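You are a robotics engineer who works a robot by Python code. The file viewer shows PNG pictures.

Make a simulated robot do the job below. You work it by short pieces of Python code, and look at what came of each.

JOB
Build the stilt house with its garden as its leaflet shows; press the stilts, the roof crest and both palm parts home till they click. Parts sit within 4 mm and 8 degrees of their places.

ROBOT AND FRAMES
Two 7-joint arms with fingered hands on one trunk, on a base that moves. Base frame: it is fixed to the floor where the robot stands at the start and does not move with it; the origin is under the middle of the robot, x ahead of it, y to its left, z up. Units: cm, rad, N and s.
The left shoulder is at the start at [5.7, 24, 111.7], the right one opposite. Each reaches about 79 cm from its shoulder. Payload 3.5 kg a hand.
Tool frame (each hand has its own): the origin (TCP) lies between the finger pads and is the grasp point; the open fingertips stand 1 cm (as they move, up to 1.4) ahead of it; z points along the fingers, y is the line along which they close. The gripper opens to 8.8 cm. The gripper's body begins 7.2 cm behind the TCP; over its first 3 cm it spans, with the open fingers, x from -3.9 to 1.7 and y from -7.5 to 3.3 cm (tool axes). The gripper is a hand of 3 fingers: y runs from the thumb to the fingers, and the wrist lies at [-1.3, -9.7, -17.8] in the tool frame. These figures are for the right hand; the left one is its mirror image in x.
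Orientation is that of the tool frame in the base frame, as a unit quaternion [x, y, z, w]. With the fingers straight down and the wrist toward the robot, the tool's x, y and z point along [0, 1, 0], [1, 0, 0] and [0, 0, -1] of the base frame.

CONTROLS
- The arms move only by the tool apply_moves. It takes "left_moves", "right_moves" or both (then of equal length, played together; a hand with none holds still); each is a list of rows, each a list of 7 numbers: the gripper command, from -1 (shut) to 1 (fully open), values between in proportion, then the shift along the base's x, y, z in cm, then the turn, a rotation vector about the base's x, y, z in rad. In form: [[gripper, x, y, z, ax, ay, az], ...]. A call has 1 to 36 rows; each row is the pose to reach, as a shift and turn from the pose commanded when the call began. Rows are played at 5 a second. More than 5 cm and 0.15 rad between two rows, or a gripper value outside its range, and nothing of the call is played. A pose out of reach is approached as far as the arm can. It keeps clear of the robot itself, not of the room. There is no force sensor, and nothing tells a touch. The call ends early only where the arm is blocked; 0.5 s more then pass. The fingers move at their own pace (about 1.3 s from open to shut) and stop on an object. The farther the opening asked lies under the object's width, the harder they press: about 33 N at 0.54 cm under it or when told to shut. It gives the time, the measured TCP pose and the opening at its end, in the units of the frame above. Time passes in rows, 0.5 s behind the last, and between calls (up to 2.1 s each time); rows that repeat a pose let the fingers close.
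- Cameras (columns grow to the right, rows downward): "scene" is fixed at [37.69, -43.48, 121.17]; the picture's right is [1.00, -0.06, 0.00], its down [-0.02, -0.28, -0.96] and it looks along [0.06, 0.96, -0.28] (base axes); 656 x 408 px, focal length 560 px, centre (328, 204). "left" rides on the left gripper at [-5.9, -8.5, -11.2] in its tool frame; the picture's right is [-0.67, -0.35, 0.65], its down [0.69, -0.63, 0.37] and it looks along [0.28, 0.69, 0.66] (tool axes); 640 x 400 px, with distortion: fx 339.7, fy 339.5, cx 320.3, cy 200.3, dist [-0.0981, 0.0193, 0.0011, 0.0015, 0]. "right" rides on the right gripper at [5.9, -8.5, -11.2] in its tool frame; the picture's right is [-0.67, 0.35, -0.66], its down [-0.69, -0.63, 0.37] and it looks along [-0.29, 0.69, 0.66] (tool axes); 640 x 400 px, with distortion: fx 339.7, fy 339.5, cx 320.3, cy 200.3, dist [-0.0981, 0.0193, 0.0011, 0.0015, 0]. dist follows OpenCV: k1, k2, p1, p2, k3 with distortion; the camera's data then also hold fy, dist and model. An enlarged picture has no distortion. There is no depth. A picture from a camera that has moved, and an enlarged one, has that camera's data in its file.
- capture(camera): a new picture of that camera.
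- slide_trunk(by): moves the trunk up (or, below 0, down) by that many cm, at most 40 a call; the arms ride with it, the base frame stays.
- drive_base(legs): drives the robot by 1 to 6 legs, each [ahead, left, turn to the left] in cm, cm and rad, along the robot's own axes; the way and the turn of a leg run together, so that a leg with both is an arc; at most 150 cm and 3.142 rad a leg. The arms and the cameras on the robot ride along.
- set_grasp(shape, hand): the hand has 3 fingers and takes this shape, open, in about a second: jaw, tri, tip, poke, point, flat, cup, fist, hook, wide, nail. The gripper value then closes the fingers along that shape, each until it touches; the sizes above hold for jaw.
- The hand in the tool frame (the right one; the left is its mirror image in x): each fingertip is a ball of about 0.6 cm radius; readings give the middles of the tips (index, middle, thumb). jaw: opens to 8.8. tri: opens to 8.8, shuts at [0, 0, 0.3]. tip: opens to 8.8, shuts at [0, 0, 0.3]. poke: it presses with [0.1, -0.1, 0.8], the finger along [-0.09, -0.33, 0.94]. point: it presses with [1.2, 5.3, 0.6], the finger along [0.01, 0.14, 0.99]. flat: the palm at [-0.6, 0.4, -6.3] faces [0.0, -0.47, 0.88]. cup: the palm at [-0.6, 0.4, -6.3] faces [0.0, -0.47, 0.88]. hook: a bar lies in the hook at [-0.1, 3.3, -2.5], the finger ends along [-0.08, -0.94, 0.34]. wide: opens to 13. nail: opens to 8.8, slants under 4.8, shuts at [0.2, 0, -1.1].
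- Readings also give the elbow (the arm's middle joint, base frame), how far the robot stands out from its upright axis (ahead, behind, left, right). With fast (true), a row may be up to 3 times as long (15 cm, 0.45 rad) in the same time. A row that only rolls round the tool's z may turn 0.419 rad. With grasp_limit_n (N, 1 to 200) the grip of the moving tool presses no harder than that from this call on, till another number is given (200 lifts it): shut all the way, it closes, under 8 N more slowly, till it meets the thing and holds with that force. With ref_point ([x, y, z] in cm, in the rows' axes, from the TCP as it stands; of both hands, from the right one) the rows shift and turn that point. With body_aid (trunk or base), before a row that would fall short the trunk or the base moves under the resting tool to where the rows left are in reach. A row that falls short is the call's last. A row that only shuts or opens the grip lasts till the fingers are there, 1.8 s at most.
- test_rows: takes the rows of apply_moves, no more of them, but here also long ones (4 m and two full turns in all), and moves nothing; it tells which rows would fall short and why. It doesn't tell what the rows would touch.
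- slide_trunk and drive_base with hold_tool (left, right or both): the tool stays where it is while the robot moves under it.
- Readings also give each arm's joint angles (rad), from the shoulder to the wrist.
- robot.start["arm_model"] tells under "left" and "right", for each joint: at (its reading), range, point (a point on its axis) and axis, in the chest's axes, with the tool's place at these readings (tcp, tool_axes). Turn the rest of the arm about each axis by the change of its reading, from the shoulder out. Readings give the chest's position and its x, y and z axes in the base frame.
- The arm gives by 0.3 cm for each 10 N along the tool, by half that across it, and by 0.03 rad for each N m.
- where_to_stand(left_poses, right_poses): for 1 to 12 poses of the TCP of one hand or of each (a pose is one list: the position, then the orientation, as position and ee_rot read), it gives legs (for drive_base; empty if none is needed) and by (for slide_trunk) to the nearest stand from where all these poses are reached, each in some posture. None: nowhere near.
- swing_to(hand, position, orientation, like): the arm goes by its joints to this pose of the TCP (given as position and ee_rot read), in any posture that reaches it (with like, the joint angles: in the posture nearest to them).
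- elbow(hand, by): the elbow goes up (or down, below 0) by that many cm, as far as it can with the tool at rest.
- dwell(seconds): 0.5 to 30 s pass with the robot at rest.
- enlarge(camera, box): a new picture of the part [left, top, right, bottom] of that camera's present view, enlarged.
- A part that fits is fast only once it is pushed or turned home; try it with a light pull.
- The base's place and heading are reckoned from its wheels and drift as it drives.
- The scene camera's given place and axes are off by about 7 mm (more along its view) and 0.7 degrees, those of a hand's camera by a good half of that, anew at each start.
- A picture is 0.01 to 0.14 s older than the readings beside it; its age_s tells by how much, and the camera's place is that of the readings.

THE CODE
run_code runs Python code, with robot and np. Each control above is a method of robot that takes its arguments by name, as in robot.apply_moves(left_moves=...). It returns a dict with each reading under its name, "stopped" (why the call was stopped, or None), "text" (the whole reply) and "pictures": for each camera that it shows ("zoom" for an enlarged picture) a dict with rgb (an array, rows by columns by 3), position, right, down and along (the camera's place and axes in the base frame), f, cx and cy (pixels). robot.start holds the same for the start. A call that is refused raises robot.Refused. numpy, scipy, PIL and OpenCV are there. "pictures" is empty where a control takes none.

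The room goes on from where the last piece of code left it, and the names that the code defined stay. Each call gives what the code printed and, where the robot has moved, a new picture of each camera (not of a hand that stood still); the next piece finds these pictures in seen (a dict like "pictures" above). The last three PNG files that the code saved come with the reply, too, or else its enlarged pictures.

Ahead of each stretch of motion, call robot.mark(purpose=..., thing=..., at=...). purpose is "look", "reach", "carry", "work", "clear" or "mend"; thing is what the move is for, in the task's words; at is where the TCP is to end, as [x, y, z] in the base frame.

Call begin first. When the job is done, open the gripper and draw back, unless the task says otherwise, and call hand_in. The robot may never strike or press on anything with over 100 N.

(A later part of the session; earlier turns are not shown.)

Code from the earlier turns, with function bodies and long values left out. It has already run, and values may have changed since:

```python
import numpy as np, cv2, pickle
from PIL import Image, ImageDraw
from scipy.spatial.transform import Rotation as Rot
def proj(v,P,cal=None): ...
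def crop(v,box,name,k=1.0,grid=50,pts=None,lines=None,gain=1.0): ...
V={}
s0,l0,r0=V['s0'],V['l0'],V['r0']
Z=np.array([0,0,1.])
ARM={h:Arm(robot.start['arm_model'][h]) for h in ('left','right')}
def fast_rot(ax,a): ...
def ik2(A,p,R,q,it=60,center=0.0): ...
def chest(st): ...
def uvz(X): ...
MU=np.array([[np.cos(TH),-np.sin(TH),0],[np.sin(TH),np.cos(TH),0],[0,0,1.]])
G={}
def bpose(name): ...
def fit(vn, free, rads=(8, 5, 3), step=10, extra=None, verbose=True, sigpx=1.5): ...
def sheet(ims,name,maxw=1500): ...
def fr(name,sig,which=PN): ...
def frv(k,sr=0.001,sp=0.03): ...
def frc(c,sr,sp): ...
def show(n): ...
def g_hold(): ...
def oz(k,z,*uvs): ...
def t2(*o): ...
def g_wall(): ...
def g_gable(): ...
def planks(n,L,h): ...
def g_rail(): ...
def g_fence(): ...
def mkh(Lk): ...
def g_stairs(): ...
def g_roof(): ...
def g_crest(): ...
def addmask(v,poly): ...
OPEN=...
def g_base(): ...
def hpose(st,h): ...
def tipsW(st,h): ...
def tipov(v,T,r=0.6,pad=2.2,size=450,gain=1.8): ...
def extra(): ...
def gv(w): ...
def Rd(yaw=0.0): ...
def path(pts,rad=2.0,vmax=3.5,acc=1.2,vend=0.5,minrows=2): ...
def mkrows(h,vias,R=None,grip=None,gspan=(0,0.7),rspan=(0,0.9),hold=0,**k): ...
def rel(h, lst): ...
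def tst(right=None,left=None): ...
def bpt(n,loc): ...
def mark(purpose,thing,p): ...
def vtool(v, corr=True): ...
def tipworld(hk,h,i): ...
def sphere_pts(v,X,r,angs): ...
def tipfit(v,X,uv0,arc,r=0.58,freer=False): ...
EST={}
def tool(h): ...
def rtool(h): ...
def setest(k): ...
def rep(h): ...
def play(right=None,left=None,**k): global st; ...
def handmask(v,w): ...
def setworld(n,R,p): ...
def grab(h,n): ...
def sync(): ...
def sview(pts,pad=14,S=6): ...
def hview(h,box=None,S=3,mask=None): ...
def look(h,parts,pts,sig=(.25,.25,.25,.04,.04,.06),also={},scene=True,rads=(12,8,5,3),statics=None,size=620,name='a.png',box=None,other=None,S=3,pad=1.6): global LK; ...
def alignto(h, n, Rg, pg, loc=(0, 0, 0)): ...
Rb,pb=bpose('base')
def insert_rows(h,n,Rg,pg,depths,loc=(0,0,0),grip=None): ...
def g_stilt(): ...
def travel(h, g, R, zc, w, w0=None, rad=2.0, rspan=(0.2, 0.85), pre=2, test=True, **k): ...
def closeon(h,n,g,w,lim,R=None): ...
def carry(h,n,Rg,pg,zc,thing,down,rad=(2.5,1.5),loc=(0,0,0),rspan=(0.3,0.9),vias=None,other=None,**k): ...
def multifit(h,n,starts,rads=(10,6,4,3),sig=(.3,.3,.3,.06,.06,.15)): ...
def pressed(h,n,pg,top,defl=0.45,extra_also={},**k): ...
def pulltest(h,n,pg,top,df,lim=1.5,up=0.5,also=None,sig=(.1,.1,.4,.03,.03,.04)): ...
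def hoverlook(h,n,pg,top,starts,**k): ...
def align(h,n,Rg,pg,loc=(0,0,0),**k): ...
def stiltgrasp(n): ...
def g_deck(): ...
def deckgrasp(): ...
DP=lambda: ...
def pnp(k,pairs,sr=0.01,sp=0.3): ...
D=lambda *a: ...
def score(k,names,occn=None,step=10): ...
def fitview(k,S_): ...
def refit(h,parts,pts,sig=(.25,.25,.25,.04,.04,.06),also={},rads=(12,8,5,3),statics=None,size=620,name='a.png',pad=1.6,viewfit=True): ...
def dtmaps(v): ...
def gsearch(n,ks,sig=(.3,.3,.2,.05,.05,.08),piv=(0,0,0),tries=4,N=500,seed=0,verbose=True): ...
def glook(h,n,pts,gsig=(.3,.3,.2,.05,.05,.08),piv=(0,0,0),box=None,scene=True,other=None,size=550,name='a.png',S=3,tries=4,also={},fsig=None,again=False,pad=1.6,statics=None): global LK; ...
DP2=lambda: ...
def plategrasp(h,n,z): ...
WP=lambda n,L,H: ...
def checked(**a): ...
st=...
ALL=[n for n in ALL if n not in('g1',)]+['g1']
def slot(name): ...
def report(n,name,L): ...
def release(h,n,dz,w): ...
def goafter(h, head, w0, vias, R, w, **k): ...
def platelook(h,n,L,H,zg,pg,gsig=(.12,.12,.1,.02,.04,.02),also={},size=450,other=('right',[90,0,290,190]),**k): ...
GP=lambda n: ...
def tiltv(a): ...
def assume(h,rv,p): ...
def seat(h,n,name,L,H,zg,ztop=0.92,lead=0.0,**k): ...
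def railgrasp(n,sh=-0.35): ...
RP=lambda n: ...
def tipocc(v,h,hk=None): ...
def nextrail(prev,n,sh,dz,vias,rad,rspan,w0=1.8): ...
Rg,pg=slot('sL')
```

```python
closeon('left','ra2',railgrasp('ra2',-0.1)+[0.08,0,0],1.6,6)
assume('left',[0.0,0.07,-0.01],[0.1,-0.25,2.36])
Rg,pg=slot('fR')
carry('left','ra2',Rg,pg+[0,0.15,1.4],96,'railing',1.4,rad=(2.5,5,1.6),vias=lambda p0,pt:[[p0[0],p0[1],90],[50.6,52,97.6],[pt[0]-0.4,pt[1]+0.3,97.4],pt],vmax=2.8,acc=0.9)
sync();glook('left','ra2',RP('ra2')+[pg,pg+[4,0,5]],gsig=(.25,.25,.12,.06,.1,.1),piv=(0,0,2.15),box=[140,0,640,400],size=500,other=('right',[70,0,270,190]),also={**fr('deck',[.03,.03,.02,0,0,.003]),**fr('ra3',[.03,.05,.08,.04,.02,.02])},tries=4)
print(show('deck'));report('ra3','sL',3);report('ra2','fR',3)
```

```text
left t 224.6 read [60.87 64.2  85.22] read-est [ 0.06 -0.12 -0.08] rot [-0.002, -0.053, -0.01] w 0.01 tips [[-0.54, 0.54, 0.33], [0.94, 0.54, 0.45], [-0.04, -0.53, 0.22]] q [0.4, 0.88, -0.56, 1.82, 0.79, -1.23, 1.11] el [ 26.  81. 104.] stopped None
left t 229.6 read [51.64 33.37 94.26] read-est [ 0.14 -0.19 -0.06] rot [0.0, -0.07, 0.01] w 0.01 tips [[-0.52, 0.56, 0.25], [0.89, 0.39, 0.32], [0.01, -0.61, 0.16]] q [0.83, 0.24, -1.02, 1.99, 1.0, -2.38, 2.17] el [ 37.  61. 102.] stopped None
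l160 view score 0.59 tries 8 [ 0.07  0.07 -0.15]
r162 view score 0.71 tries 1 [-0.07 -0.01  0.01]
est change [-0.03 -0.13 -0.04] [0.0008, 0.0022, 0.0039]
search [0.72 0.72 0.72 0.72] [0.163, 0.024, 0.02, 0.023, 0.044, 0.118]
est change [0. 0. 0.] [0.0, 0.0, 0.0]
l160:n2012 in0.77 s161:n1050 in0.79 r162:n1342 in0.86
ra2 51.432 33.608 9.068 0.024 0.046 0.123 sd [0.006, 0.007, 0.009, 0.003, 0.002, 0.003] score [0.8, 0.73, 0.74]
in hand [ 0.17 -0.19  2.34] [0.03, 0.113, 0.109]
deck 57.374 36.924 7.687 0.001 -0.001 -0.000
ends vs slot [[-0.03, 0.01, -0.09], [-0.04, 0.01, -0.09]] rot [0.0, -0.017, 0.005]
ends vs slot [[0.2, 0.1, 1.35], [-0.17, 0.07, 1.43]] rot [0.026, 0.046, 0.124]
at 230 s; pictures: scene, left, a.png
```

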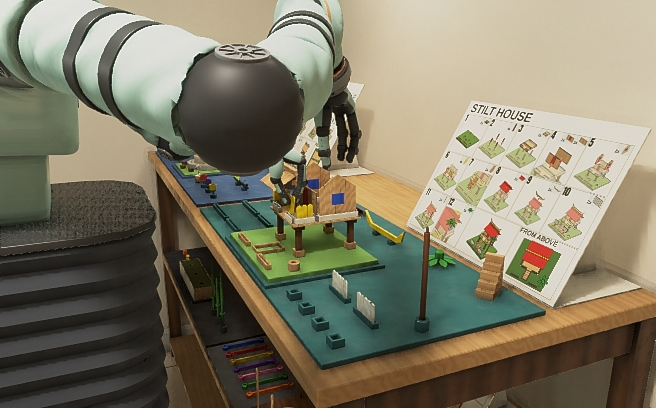

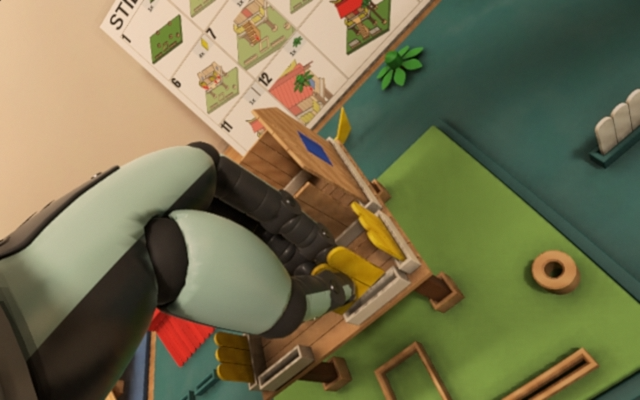

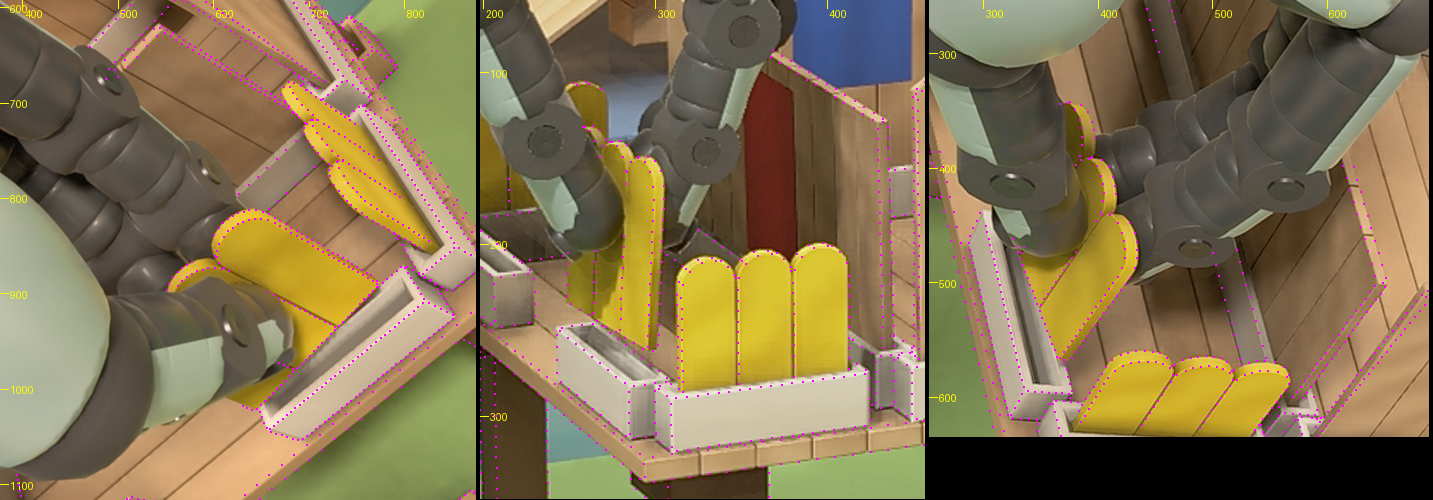

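```python
seat('left','ra2','fR',3,3.2,2.15,other=('right',[70,0,270,190]),size=400)
```

```text
ends vs slot [[0.2, 0.1, 1.35], [-0.17, 0.07, 1.43]] rot [0.026, 0.046, 0.124]
left t 230.5 read [51.54 33.4  94.03] read-est [ 0.21 -0.02  0.  ] rot [-0.027, -0.119, -0.114] w 0.02 tips [[-0.52, 0.56, 0.25], [0.89, 0.39, 0.32], [0.01, -0.61, 0.16]] q [0.87, 0.35, -1.1, 2.05, 0.91, -2.16, 2.06] el [ 38.  64. 103.] stopped None
l163 view score 0.63 tries 8 [ 0.01  0.12 -0.11]
r165 view score 0.72 tries 1 [-0.08 -0.02  0.04]
est change [0.02 0.08 0.06] [0.0005, -0.0019, -0.0009]
search [0.75 0.75] [0.001, 0.002, 0.02, -0.001, 0.008, -0.013]
est change [0. 0. 0.] [0.0, 0.0, 0.0]
l163:n2219 in0.79 s164:n1005 in0.79 r165:n1321 in0.85
ra2 51.425 33.614 8.887 0.001 0.005 -0.008 sd [0.006, 0.007, 0.008, 0.003, 0.002, 0.003] score [0.82, 0.66, 0.75]
in hand [ 0.17 -0.2   2.33] [0.029, 0.121, 0.103]
ends vs slot [[-0.01, 0.09, 1.21], [0.02, 0.09, 1.21]] rot [-0.0, 0.006, -0.007]
left t 231.5 read [51.38 33.26 93.57] read-est [ 0.06 -0.14 -0.06] rot [-0.03, -0.123, -0.104] w 0.02 tips [[-0.52, 0.56, 0.25], [0.89, 0.39, 0.32], [0.01, -0.61, 0.16]] q [0.86, 0.34, -1.11, 2.04, 0.88, -2.15, 2.06] el [ 38.  64. 103.] stopped None
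l166 view score 0.62 tries 8 [ 0.09  0.12 -0.13]
r168 view score 0.72 tries 1 [-0.08 -0.01  0.02]
est change [-0.02 -0.01 -0.04] [-0.0024, -0.0018, 0.001]
search [0.76 0.76] [-0.004, -0.004, -0.009, -0.002, 0.009, -0.001]
est change [0. 0. 0.] [0.0, 0.0, 0.0]
l166:n2225 in0.77 s167:n990 in0.80 r168:n1270 in0.85
ra2 51.380 33.497 8.381 -0.007 0.005 -0.003 sd [0.011, 0.008, 0.011, 0.004, 0.005, 0.004] score [0.8, 0.69, 0.76]
in hand [ 0.16 -0.22  2.34] [0.023, 0.129, 0.099]
ends vs slot [[-0.05, -0.03, 0.72], [-0.04, -0.03, 0.69]] rot [-0.008, 0.006, -0.003]
left t 232.5 read [51.5  33.38 92.81] read-est [ 0.17 -0.04 -0.08] rot [-0.022, -0.127, -0.104] w 0.04 tips [[-0.52, 0.56, 0.25], [0.89, 0.39, 0.32], [0.01, -0.61, 0.16]] q [0.86, 0.34, -1.13, 2.02, 0.85, -2.13, 2.06] el [ 38.  64. 103.] stopped None
l169 view score 0.6 tries 8 [ 0.09  0.06 -0.12]
r171 view score 0.72 tries 1 [-0.09 -0.01  0.03]
est change [ 0.03 -0.03 -0.05] [0.0008, 0.0036, -0.0025]
search [0.74 0.73] [0.019, 0.012, -0.005, 0.004, -0.011, -0.005]
est change [0. 0. 0.] [0.0, 0.0, 0.0]
l169:n2150 in0.76 s170:n958 in0.81 r171:n1217 in0.84
ra2 51.434 33.518 7.625 0.006 0.005 -0.003 sd [0.019, 0.015, 0.013, 0.006, 0.007, 0.004] score [0.77, 0.62, 0.77]
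in hand [ 0.17 -0.22  2.35] [0.027, 0.132, 0.098]
ends vs slot [[0.01, -0.0, -0.06], [0.02, -0.0, -0.05]] rot [0.006, 0.006, -0.003]
at 233 s; pictures: scene, left, b.png
```

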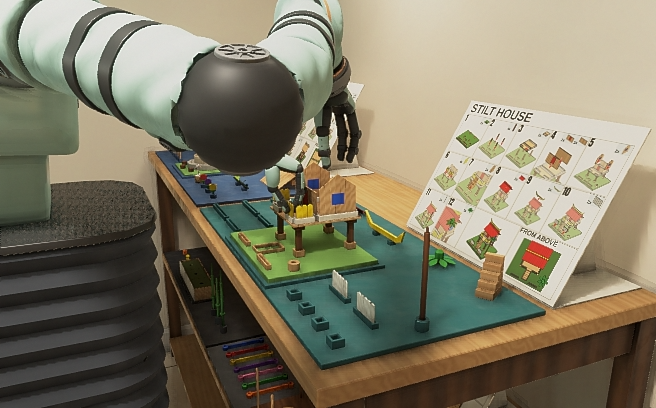

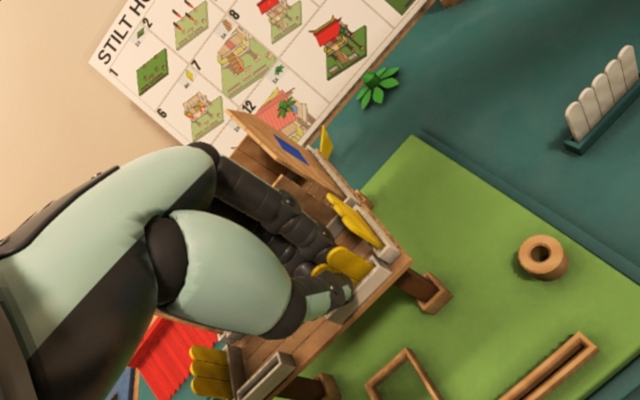

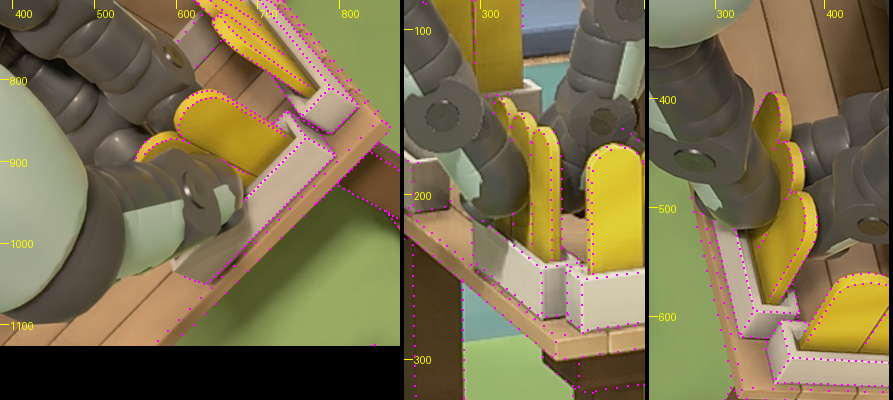

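```python
nextrail('ra2','ra1',-0.4,0.0,lambda p0,g:[[p0[0],p0[1],96.6],[51,50,96.6],[g[0],g[1],91]],[1.4,4,3.5],(0.3,0.9),w0=1.6)
```

```text
20
left t 238.4 read [60.86 69.07 85.31] read-est [0.05 0.03 0.01] rot [0.006, -0.054, -0.007] w 1.94 tips [[-0.48, 1.6, 0.32], [0.88, 1.53, 0.38], [-0.01, -1.74, 0.24]] q [0.5, 1.13, -0.78, 1.79, 0.83, -0.99, 1.18] el [ 27.  85. 110.] stopped None
l172 view score 0.8 tries 1 [-0.06  0.07 -0.02]
est change [0.05 0.08 0.05] [0.0005, -0.0003, -0.006]
l172:n679 in0.94
ra1 60.706 69.430 0.000 0.000 0.006 -0.002 sd [0.021, 0.008, 0.0, 0.0, 0.007, 0.004] score [0.86]
[-0.05 -0.08 -0.05]
at 238 s; pictures: scene, left, a.png
```

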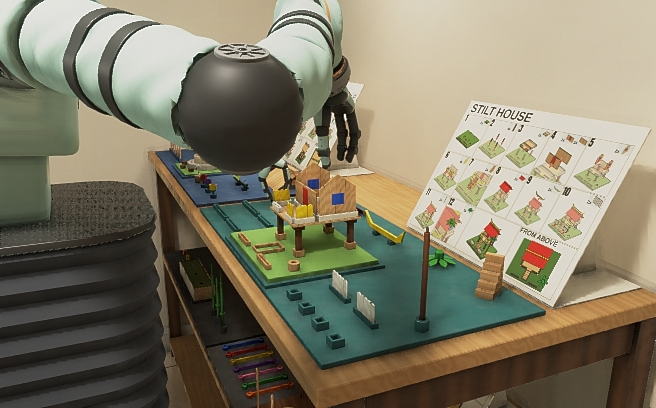

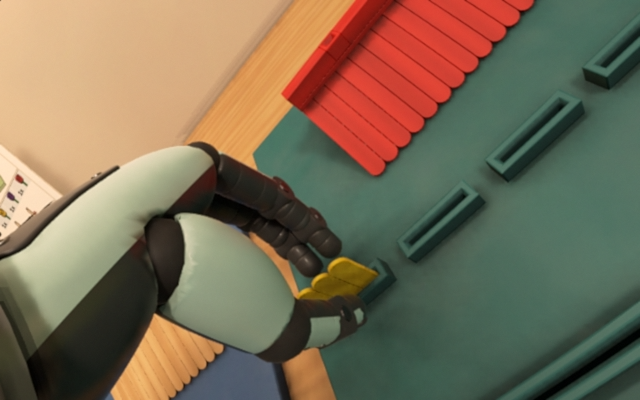

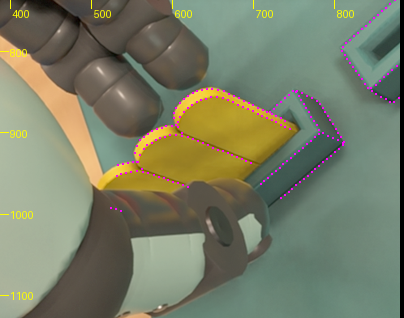

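```python
closeon('left','ra1',railgrasp('ra1',-0.4)+[0.08,0,0],1.6,6)
assume('left',[0.01,0.08,0.02],[0.4,-0.24,2.36])
Rg,pg=slot('fL')
carry('left','ra1',Rg,pg+[0,-0.2,1.4],96,'railing',1.4,rad=(2.5,5,1.6),vias=lambda p0,pt:[[p0[0],p0[1],90],[50.8,52,97.8],[pt[0]-0.4,pt[1]-0.2,97.8],pt],vmax=2.8,acc=0.9)
sync();glook('left','ra1',RP('ra1')+[pg,pg+[4,0,5]],gsig=(.25,.25,.12,.06,.1,.1),piv=(0,0,2.15),box=[140,0,640,400],size=500,other=('right',[70,0,270,190]),also={**fr('deck',[.03,.03,.02,0,0,.003]),**fr('ra2',[.05,.03,.08,.02,.04,.02])},tries=4)
print(show('deck'));report('ra2','fR',3);report('ra1','fL',3)
```

```text
left t 240.4 read [60.85 68.93 85.31] read-est [ 0.04 -0.09  0.01] rot [0.003, -0.054, -0.007] w 0.01 tips [[-0.5, 0.38, 0.35], [1.01, 0.37, 0.39], [-0.07, -0.64, 0.29]] q [0.5, 1.12, -0.78, 1.79, 0.83, -0.99, 1.18] el [ 27.  85. 110.] stopped None
left t 245.3 read [51.51 39.7  94.37] read-est [ 0.04 -0.04  0.05] rot [-0.009, -0.082, -0.016] w 0.01 tips [[-0.5, 0.38, 0.35], [1.01, 0.37, 0.39], [0.11, -0.58, 0.21]] q [0.89, 0.53, -1.1, 2.17, 1.04, -2.21, 2.19] el [ 39.  69. 105.] stopped None
l173 view score 0.64 tries 8 [ 0.11 -0.03 -0.05]
r175 view score 0.7 tries 1 [-0.13 -0.01  0.16]
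est change [-0.01 -0.02 -0.06] [0.0012, -0.0005, 0.0078]
search [0.65 0.65 0.65 0.65] [0.024, 0.122, -0.032, -0.013, -0.011, 0.041]
est change [0. 0. 0.] [0.0, 0.0, 0.0]
l173:n2048 in0.79 s174:n1031 in0.80 r175:n1808 in0.84
ra1 51.461 40.206 8.978 -0.008 -0.014 0.050 sd [0.006, 0.008, 0.011, 0.004, 0.002, 0.004] score [0.8, 0.6, 0.72]
in hand [ 0.5  -0.19  2.41] [0.002, 0.068, 0.062]
deck 57.369 36.922 7.684 0.001 -0.001 0.001
ends vs slot [[0.02, -0.01, -0.1], [0.02, -0.01, -0.07]] rot [0.008, -0.009, -0.003]
ends vs slot [[0.12, -0.11, 1.31], [-0.03, -0.12, 1.29]] rot [-0.009, -0.012, 0.049]
at 245 s; pictures: scene, left, a.png
```

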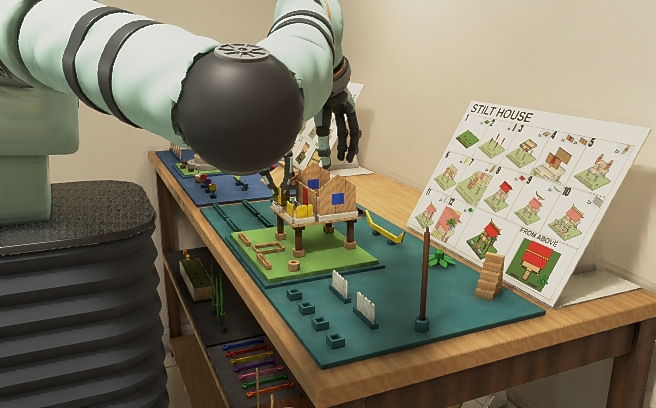

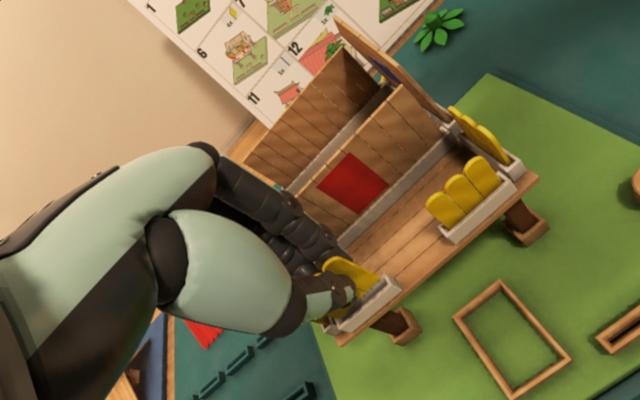

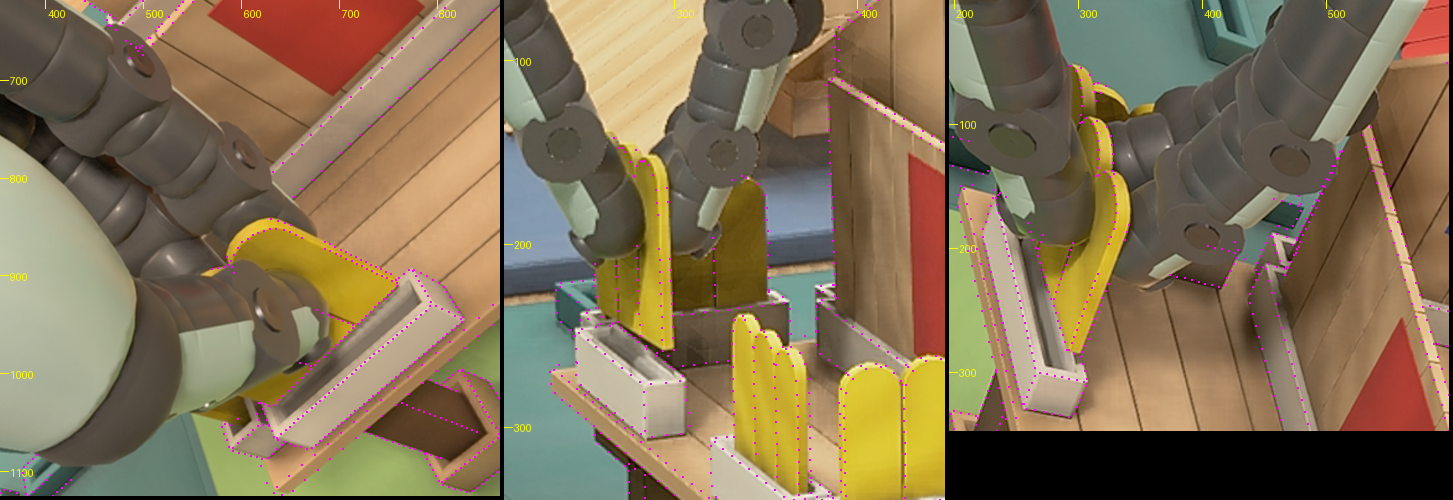

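```python
seat('left','ra1','fL',3,3.2,2.15,other=('right',[70,0,270,190]),size=400)
```

```text
ends vs slot [[0.12, -0.11, 1.31], [-0.03, -0.12, 1.29]] rot [-0.009, -0.012, 0.049]
left t 246.1 read [51.45 39.6  93.71] read-est [ 0.03 -0.21  0.01] rot [-0.005, -0.074, -0.065] w 0.01 tips [[-0.5, 0.38, 0.35], [1.01, 0.37, 0.39], [0.11, -0.58, 0.21]] q [0.89, 0.55, -1.11, 2.17, 1.02, -2.13, 2.12] el [ 38.  70. 106.] stopped None
l176 view score 0.67 tries 8 [ 0.08 -0.07 -0.02]
r178 view score 0.72 tries 1 [-0.17 -0.01  0.14]
est change [-0.02 -0.07 -0.01] [-0.0039, -0.0029, 0.0022]
search [0.69 0.69] [-0.028, -0.015, 0.025, -0.005, 0.008, -0.005]
est change [0. 0. 0.] [0.0, 0.0, 0.0]
l176:n1962 in0.82 s177:n1008 in0.78 r178:n1746 in0.84
ra1 51.343 40.217 8.440 -0.006 0.006 -0.001 sd [0.011, 0.01, 0.013, 0.005, 0.004, 0.004] score [0.76, 0.64, 0.78]
in hand [ 0.48 -0.24  2.39] [-0.002, 0.079, 0.058]
ends vs slot [[-0.08, -0.11, 0.78], [-0.07, -0.11, 0.75]] rot [-0.007, 0.008, -0.001]
left t 247.4 read [51.62 39.81 93.05] read-est [ 0.18 -0.06  0.12] rot [0.005, -0.077, -0.065] w 0.01 tips [[-0.5, 0.38, 0.35], [0.84, 0.42, 0.44], [-0.07, -0.71, 0.2]] q [0.88, 0.56, -1.13, 2.15, 0.99, -2.11, 2.11] el [ 39.  70. 106.] stopped None
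l179 view score 0.67 tries 8 [ 0.09  0.03 -0.01]
r181 view score 0.72 tries 1 [-0.14  0.01  0.15]
est change [-0.    0.02  0.03] [0.0025, 0.006, -0.001]
search [0.7  0.71] [0.009, -0.013, 0.016, 0.002, -0.016, -0.012]
est change [0. 0. 0.] [0.0, 0.0, 0.0]
l179:n1944 in0.82 s180:n1003 in0.78 r181:n1695 in0.85
ra1 51.417 40.377 7.705 0.003 -0.001 -0.007 sd [0.017, 0.017, 0.014, 0.007, 0.006, 0.005] score [0.83, 0.64, 0.77]
in hand [ 0.46 -0.22  2.4 ] [-0.002, 0.074, 0.051]
ends vs slot [[-0.01, 0.05, 0.03], [0.01, 0.05, 0.03]] rot [0.002, 0.001, -0.008]
at 247 s; pictures: scene, left, b.png
```

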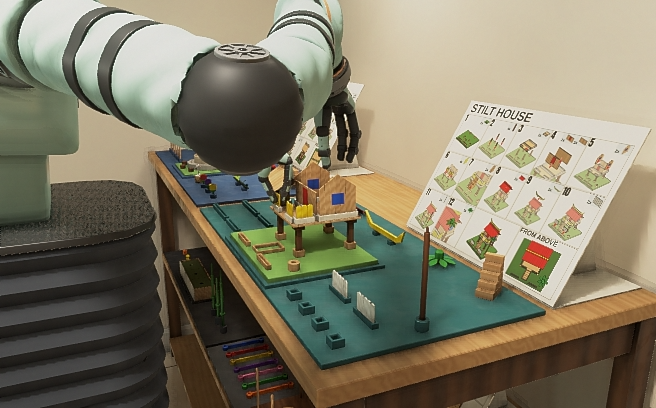

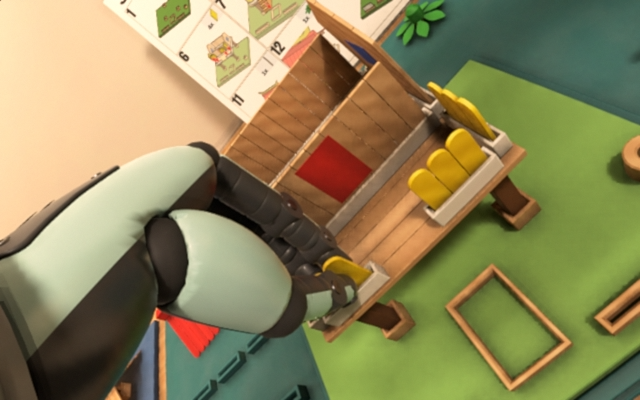

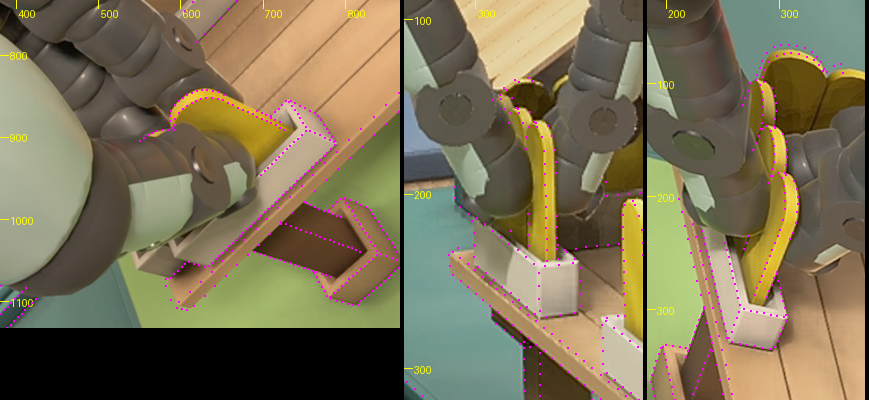

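```python
Rc,pc=chest(st);A=ARM['right']
fit({k:(['stairs'],['stairs']) for k in('s0','l0','l1','r0','rA','rB','rD')},{**fr('stairs',[.2,.2,0,0,0,.03]),'sa':(None,.1),'sb':(None,.1),'sz':(None,.1)},rads=(5,3),step=7);print(show('stairs'),G['sa'],G['sb'],G['sz'])
def stair_tool(Rs,ps,phi,sgn=1,gx=0.6,gz=3.0):
    R=Rs@Rot.from_rotvec([0,-phi,0]).as_matrix()@Rd(sgn*np.pi/2);return R,ps+Rs@np.array([gx,0,gz])-R@np.array([0,0,0.3])
Rs,ps=bpose('stairs');SF=(Rb,bpt('base',[G['tu'],0,0]))
def bestik(A,R,p,Rc,pc,seeds):
    out=None
    for q0 in seeds:
        q,e,pts=ik2(A,Rc.T@(MU@p-pc),Rc.T@MU@R,np.array(q0,float),70,0.1);m=np.minimum(q-A.rng[:,0],A.rng[:,1]-q).min()
        if out is None or (round(e,1),-m)<(round(out[1],1),-out[2]): out=(q,e,m,uvz(pc+Rc@pts[3]),uvz(pc+Rc@pts[5]))
    return out
seeds=[[1,0.8,-0.6,1.2,1.6,-1.2,-0.5],[1,0.5,-1,1.4,1,-2,2.4],[1.5,0.3,-1.6,1.2,1.2,-1.5,2.5]]
for sgn in(1,-1):
  for phi in(0.3,0.5,0.7):
    for nm,(R_,p_) in(('pick',(Rs,ps)),('place',SF)):
        R,p=stair_tool(R_,p_,phi,sgn);q,e,m,el,wr=bestik(A,R,p,Rc,pc,seeds);print(sgn,phi,nm,q,'err',round(e,1),'m',round(m,2),'el',el.round(),'wr',wr.round())
def P7r(R,p): return (MU@p).tolist()+Rot.from_matrix(MU@R).as_quat().tolist()
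for phi in (0.35,0.55):
    print(robot.where_to_stand(right_poses=[P7r(*stair_tool(Rs,ps,phi)),P7r(*stair_tool(*SF,phi))])['text'])
sheet([Image.new('RGB',(8,8))],'a.png')
```

```text
s0:n328 in0.91 l0:n243 in0.92 l1:n212 in0.92 r0:n197 in0.61 rA:n241 in0.91 rB:n133 in0.86 rD:n139 in0.78
stairs 74.988 8.729 0.000 0.000 0.000 0.565 4.377086777238371 2.785028341816182 5.989037593711077
1 0.3 pick [ 1.1   0.46 -0.06  0.37  1.68 -1.99 -1.75] err 5.6 m 0.33 el [ 44.   4. 112.] wr [ 71.  -1. 106.]
1 0.3 place [ 0.81  0.62 -1.12  1.97  1.09 -1.11  0.05] err 0.0 m 0.54 el [ 37.  -1. 105.] wr [ 45.  27. 105.]
1 0.5 pick [ 1.21  0.46 -0.06  0.03  1.73 -1.79 -2.15] err 4.0 m 0.0 el [ 45.   5. 115.] wr [ 70.  -2. 104.]
1 0.5 place [ 0.69  0.6  -1.11  2.06  0.8  -1.14  0.05] err 0.0 m 0.46 el [ 35.  -1. 102.] wr [ 41.  27. 104.]
1 0.7 pick [ 1.02  0.47  0.04  0.33  1.82 -1.8  -2.18] err 2.8 m 0.3 el [ 42.   3. 110.] wr [ 69.  -4. 102.]
1 0.7 place [ 0.56  0.57 -1.1   2.1   0.5  -1.12 -0.  ] err 0.0 m 0.41 el [31. -1. 99.] wr [ 38.  27. 102.]
-1 0.3 pick [ 0.81  0.49 -0.57  1.13  0.58 -1.53  2.11] err 0.0 m 0.89 el [ 38.   3. 104.] wr [ 65.  14. 103.]
-1 0.3 place [ 2.44 -0.4  -2.57  1.47  2.86 -0.94  3.  ] err 6.9 m 0.0 el [ 32.  37. 133.] wr [ 45.  46. 109.]
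-1 0.5 pick [ 0.67  0.45 -0.42  1.26  0.39 -1.35  2.08] err 0.0 m 0.86 el [ 35.   2. 101.] wr [ 62.  12. 101.]
-1 0.5 place [ 0.14 -0.4  -0.66  1.51 -0.31 -2.37  3.  ] err 5.3 m 0.0 el [18. 25. 95.] wr [40. 44. 99.]
-1 0.7 pick [ 0.55  0.42 -0.31  1.32  0.22 -1.12  2.07] err 0.0 m 0.82 el [32.  2. 99.] wr [60. 10. 99.]
-1 0.7 place [ 0.02 -0.4  -0.73  1.52 -0.6  -2.12  3.  ] err 4.1 m 0.0 el [15. 25. 95.] wr [36. 45. 98.]
legs: [[0.0, -15.0, 0.0], [0.0, 0.0, 0.262]]
by: -20.0
legs: [[0.0, -15.0, 0.0], [0.0, 0.0, 0.262]]
by: -20.0
at 247 s; pictures: scene, a.png
```

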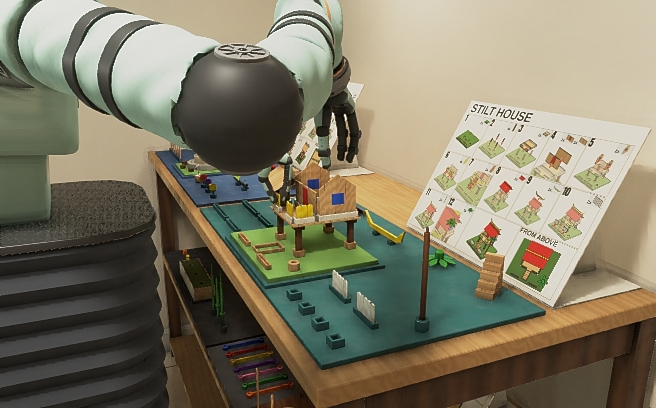

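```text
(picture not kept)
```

```python
PHI=0.5
Rp,pp=stair_tool(Rs,ps,PHI);print(pp)
p0=EST['left'][1]
rl=goafter('left',release('left','ra1',0.06,1.6),1.6,[[p0[0]-0.2,p0[1],98.5],[53,57,104.5]],Rd(-0.66),3.0,rad=2.0,rspan=(0.35,1.0))
pr=EST['right'][1]
rr=mkrows('right',[[60,14,109],[69,11,110]],Rp,gv(5.4),rad=4,rspan=(0,1))
print(len(rl),len(rr));mark('reach','stairs',pp);play(**checked(left=rl,right=rr))
Rc,pc=chest(st)
for dz in(-12,-14,-16):
    f=(dz+10)/10;Rz=fast_rot(Z,0.367);Rc2=Rz@Rot.from_rotvec([0,0.174-0.105*f,0]).as_matrix();pc2=pc+Rz@np.array([-0.311*dz,0,0])+[0,0,dz]
    q,e,m,el,wr=bestik(ARM['right'],Rp,pp,Rc2,pc2,[st['right_joint angles']]);print(dz,q,round(e,2),el.round(),wr.round())
```

```text
[75.38  8.96 86.12]
13 16
right t 251.4 read [ 69.2   10.8  110.08] read-est [ 0.2  -0.2   0.08] rot [-0.293, -0.534, 2.078] w 5.28 tips [[0.44, 3.2, 0.35], [-0.9, 3.13, 0.41], [-0.08, -3.37, 0.21]] q [1.11, 0.86, -0.4, 1.1, 2.51, -2.09, -1.17] el [ 41.  -5. 117.] stopped None
left t 251.4 read [ 53.13  56.91 104.48] read-est [ 0.13 -0.09 -0.02] rot [-0.008, -0.003, -0.662] w 2.88 tips [[-0.47, 2.1, 0.31], [0.91, 2.17, 0.46], [0.0, -2.16, 0.26]] q [0.66, 1.21, -0.44, 2.24, 1.65, -1.45, 0.78] el [ 29.  86. 115.] stopped None
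-12 [ 1.15  0.67 -0.17  0.77  2.19 -2.13 -1.47] 0.0 [ 46.  -0. 100.] [ 74.  -3. 102.]
-14 [ 1.15  0.72 -0.21  0.86  2.27 -2.14 -1.39] 0.0 [46. -2. 98.] [ 74.  -3. 102.]
-16 [ 1.17  0.77 -0.24  0.94  2.34 -2.14 -1.32] 0.0 [46. -3. 96.] [ 74.  -3. 102.]
at 251 s; pictures: scene, right, left
```

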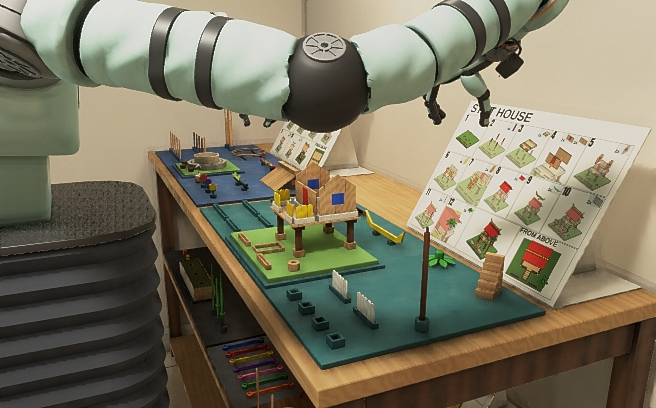

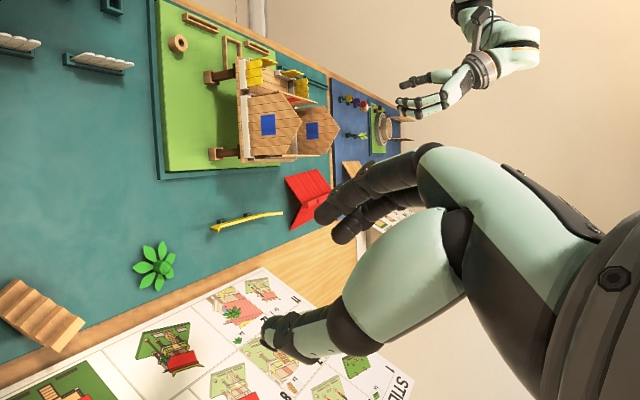

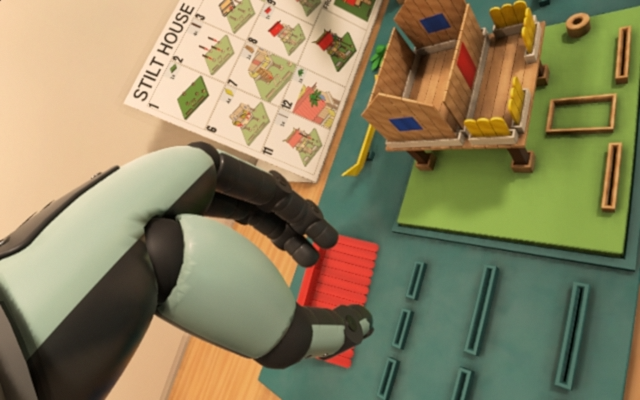

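```python
k=hview('right',[0,0,400,400],4,mask=OPEN);V['rE']=V[k];fitview(k,ALL);setest(k)
k2=hview('left',[300,0,640,400],4);V['lE']=V[k2];tipocc(V[k2],'left');fitview(k2,ALL);setest(k2)
k3=hview('right',[270,160,376,226],6);V['rF']=V[k3];V['rF'].d=V['rE'].d
v=V['rE'];uv=proj(v,MU@np.array([72,37,85]));uc=proj(v,MU@np.array([74.9,22.5,84]))
sheet([crop(V['rF'],[0,0,640,400],None,1.3,gain=1.8),crop(v,[uv[0]-190,uv[1]-70,uv[0]+190,uv[1]+70],None,2,gain=1.5),crop(v,[uc[0]-130,uc[1]-130,uc[0]+130,uc[1]+130],None,2,gain=1.5),crop(s0,[620,120,1060,380],None,2,gain=2.2)],'a.png',1650)
```

```text
r182 view score 0.65 tries 8 [-0.03 -0.13  0.1 ]
est change [ 0.02 -0.02  0.09] [0.0012, -0.0017, -0.0044]
l183 view score 0.64 tries 8 [ 0.03 -0.15 -0.08]
est change [ 0.03  0.04 -0.  ] [-0.0038, 0.0023, 0.0004]
at 251 s; pictures: a.png
```

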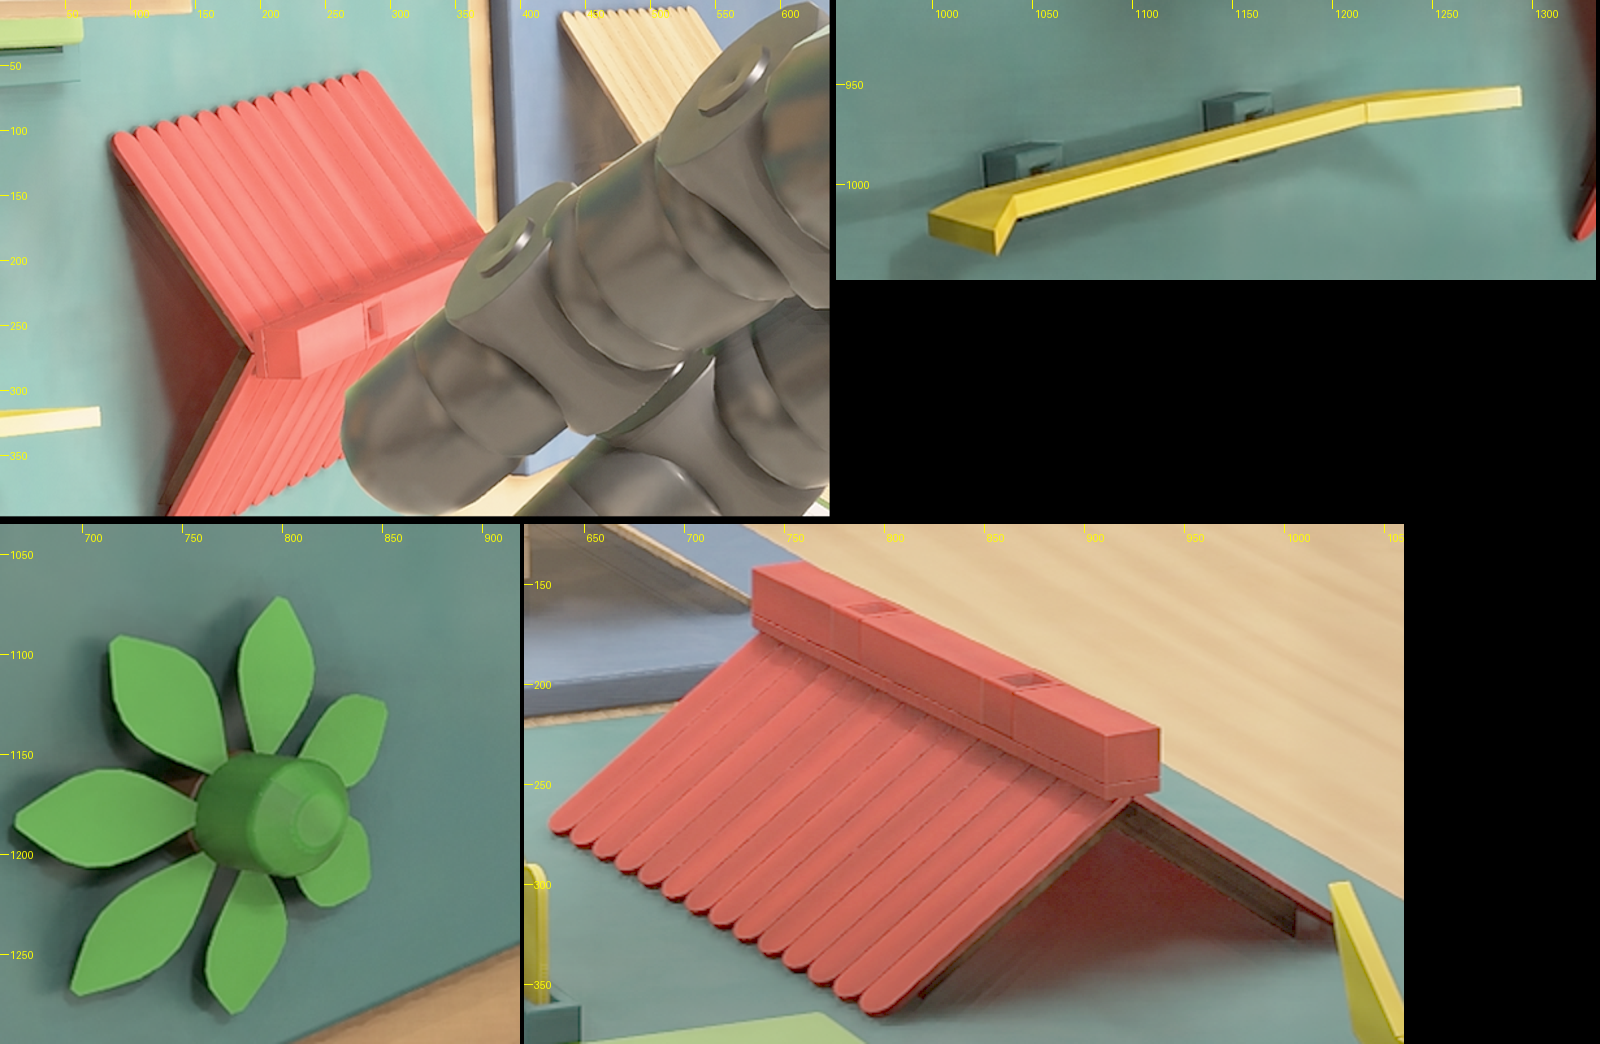

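```python
pr0={h:rtool(h) for h in('left','right')}
st=robot.slide_trunk(by=-10,hold_tool='left');print(st['stopped'],st['chest position'],st['robot x, y, heading'])
for h in pr0:
    R1,p1=rtool(h);EST[h]=(R1@pr0[h][0].T@EST[h][0],EST[h][1]+p1-pr0[h][1]);rep(h)
Rc,pc=chest(st)
def simpath(h,poses,q=None):
    A=ARM[h];q=np.array(st[h+'_joint angles']) if q is None else q;R0,p0=tool(h)
    for R,p in poses:
        for s in np.linspace(0,1,8)[1:]:
            Ri=Rot.from_rotvec(s*Rot.from_matrix(R@R0.T).as_rotvec()).as_matrix()@R0
            q,e,pts=ik2(A,Rc.T@(MU@(p0+s*(p-p0))-pc),Rc.T@MU@Ri,q,15)
        R0,p0=R,p;print(p.round(1),q,round(e,2),'el',uvz(pc+Rc@pts[3]).round(1),'wr',uvz(pc+Rc@pts[5]).round(1))
simpath('right',[(Rp,pp+[-0.5,0,7]),(Rp,pp)])
```

```text
None [0.51, 38.53, 111.86] [-1.98, 37.56, 0.367]
left t 253.6 read [ 53.12  57.01 104.6 ] read-est [ 0.11 -0.13 -0.02] rot [-0.008, -0.003, -0.662] w 2.88 tips [[-0.47, 2.1, 0.31], [0.91, 2.17, 0.46], [0.0, -2.16, 0.26]] q [0.97, 1.43, -0.31, 2.31, 2.03, -1.57, 0.92] el [ 32.  87. 112.] stopped None
right t 253.6 read [ 69.13  10.91 100.26] read-est [ 0.18 -0.17 -0.01] rot [-0.293, -0.534, 2.078] w 5.23 tips [[0.44, 3.2, 0.35], [-0.9, 3.13, 0.41], [-0.08, -3.37, 0.21]] q [1.12, 1.0, -0.4, 1.32, 2.57, -2.0, -1.12] el [ 42.  -8. 106.] stopped None
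[74.9  9.  93.1] [ 1.22  0.8  -0.42  0.83  2.42 -2.06 -1.42] 0.0 el [ 45.4  -2.6 105. ] wr [ 73.8  -3.2 109.3]
[75.4  9.  86.1] [ 1.17  0.71 -0.41  0.67  2.3  -1.97 -1.63] 0.0 el [ 45.7  -0.7 102.7] wr [ 74.3  -3.2 102.3]
at 254 s; pictures: scene, right
```

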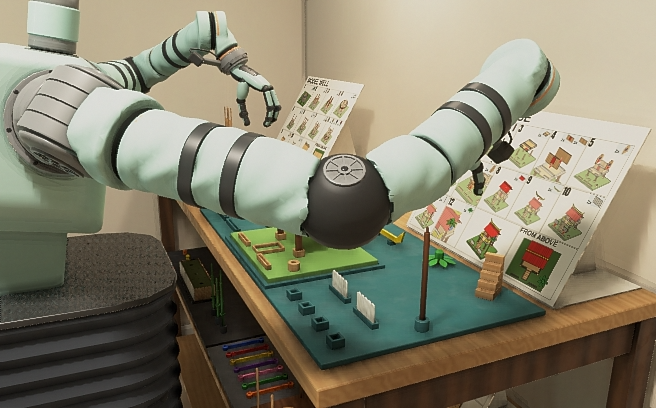

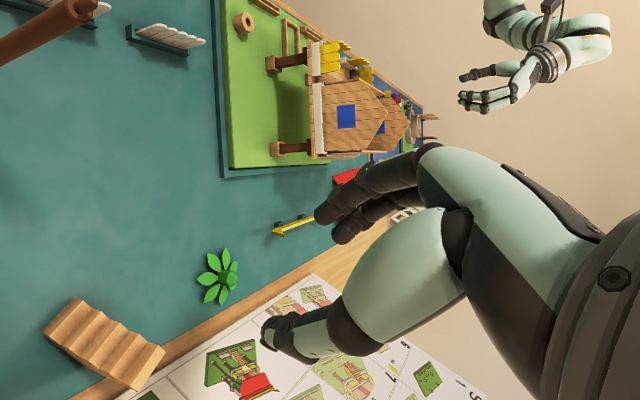

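```python
st=robot.elbow(hand='right',by=9);rep('right')
simpath('right',[(Rp,pp+[-0.5,0,7]),(Rp,pp)])
rows=mkrows('right',[pp+[-0.3,0,7.5],pp],Rp,rad=4,vmax=2.2)
play(**checked(right=rows))
SP=lambda:[bpt('stairs',[a*2.2,b*1.4,z]) for a in(-1,1) for b in(-1,1) for z in(0,6)]
look('right',['stairs'],SP(),sig=(.05,.05,0,0,0,.01),size=550,box=[0,0,480,400])
Rs,ps=bpose('stairs');Rp,pp=stair_tool(Rs,ps,PHI);print(pp-EST['right'][1],Rot.from_matrix(Rp@EST['right'][0].T).as_rotvec().round(3).tolist())
```

```text
right t 254.9 read [ 69.08  10.91 100.19] read-est [ 0.13 -0.16 -0.08] rot [-0.293, -0.534, 2.078] w 5.23 tips [[0.44, 3.2, 0.35], [-0.9, 3.13, 0.41], [-0.08, -3.37, 0.21]] q [1.46, 1.27, -1.13, 1.34, 2.85, -1.56, -1.52] el [ 40. -10. 115.] stopped None
[74.9  9.  93.1] [ 1.43  0.99 -1.16  0.84  2.86 -1.71 -1.71] 0.0 el [ 45.1  -4.7 110.9] wr [ 73.8  -3.2 109.3]
[75.4  9.  86.1] [ 1.34  0.87 -1.16  0.68  2.83 -1.67 -1.87] 0.0 el [ 46.   -2.6 107.3] wr [ 74.3  -3.2 102.3]
right t 257.9 read [75.61  8.92 85.97] read-est [ 0.23 -0.04 -0.15] rot [-0.295, -0.536, 2.083] w 5.23 tips [[0.44, 3.2, 0.35], [-0.9, 3.13, 0.41], [-0.08, -3.37, 0.21]] q [1.21, 0.78, -0.65, 0.67, 2.47, -1.86, -1.71] el [ 45.  -2. 104.] stopped None
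r185 view score 0.66 tries 8 [-0.07 -0.14  0.09]
est change [ 0.05  0.02 -0.13] [0.0021, -0.0036, 0.0001]
r185:n1035 in0.78 s186:n276 in0.78
stairs 75.025 8.754 0.000 0.000 0.000 0.568 sd [0.007, 0.008, 0.0, 0.0, 0.0, 0.001] score [0.59, 0.64]
[-0.02  0.05  0.09] [-0.001, 0.006, 0.004]
at 258 s; pictures: scene, right, a.png
```

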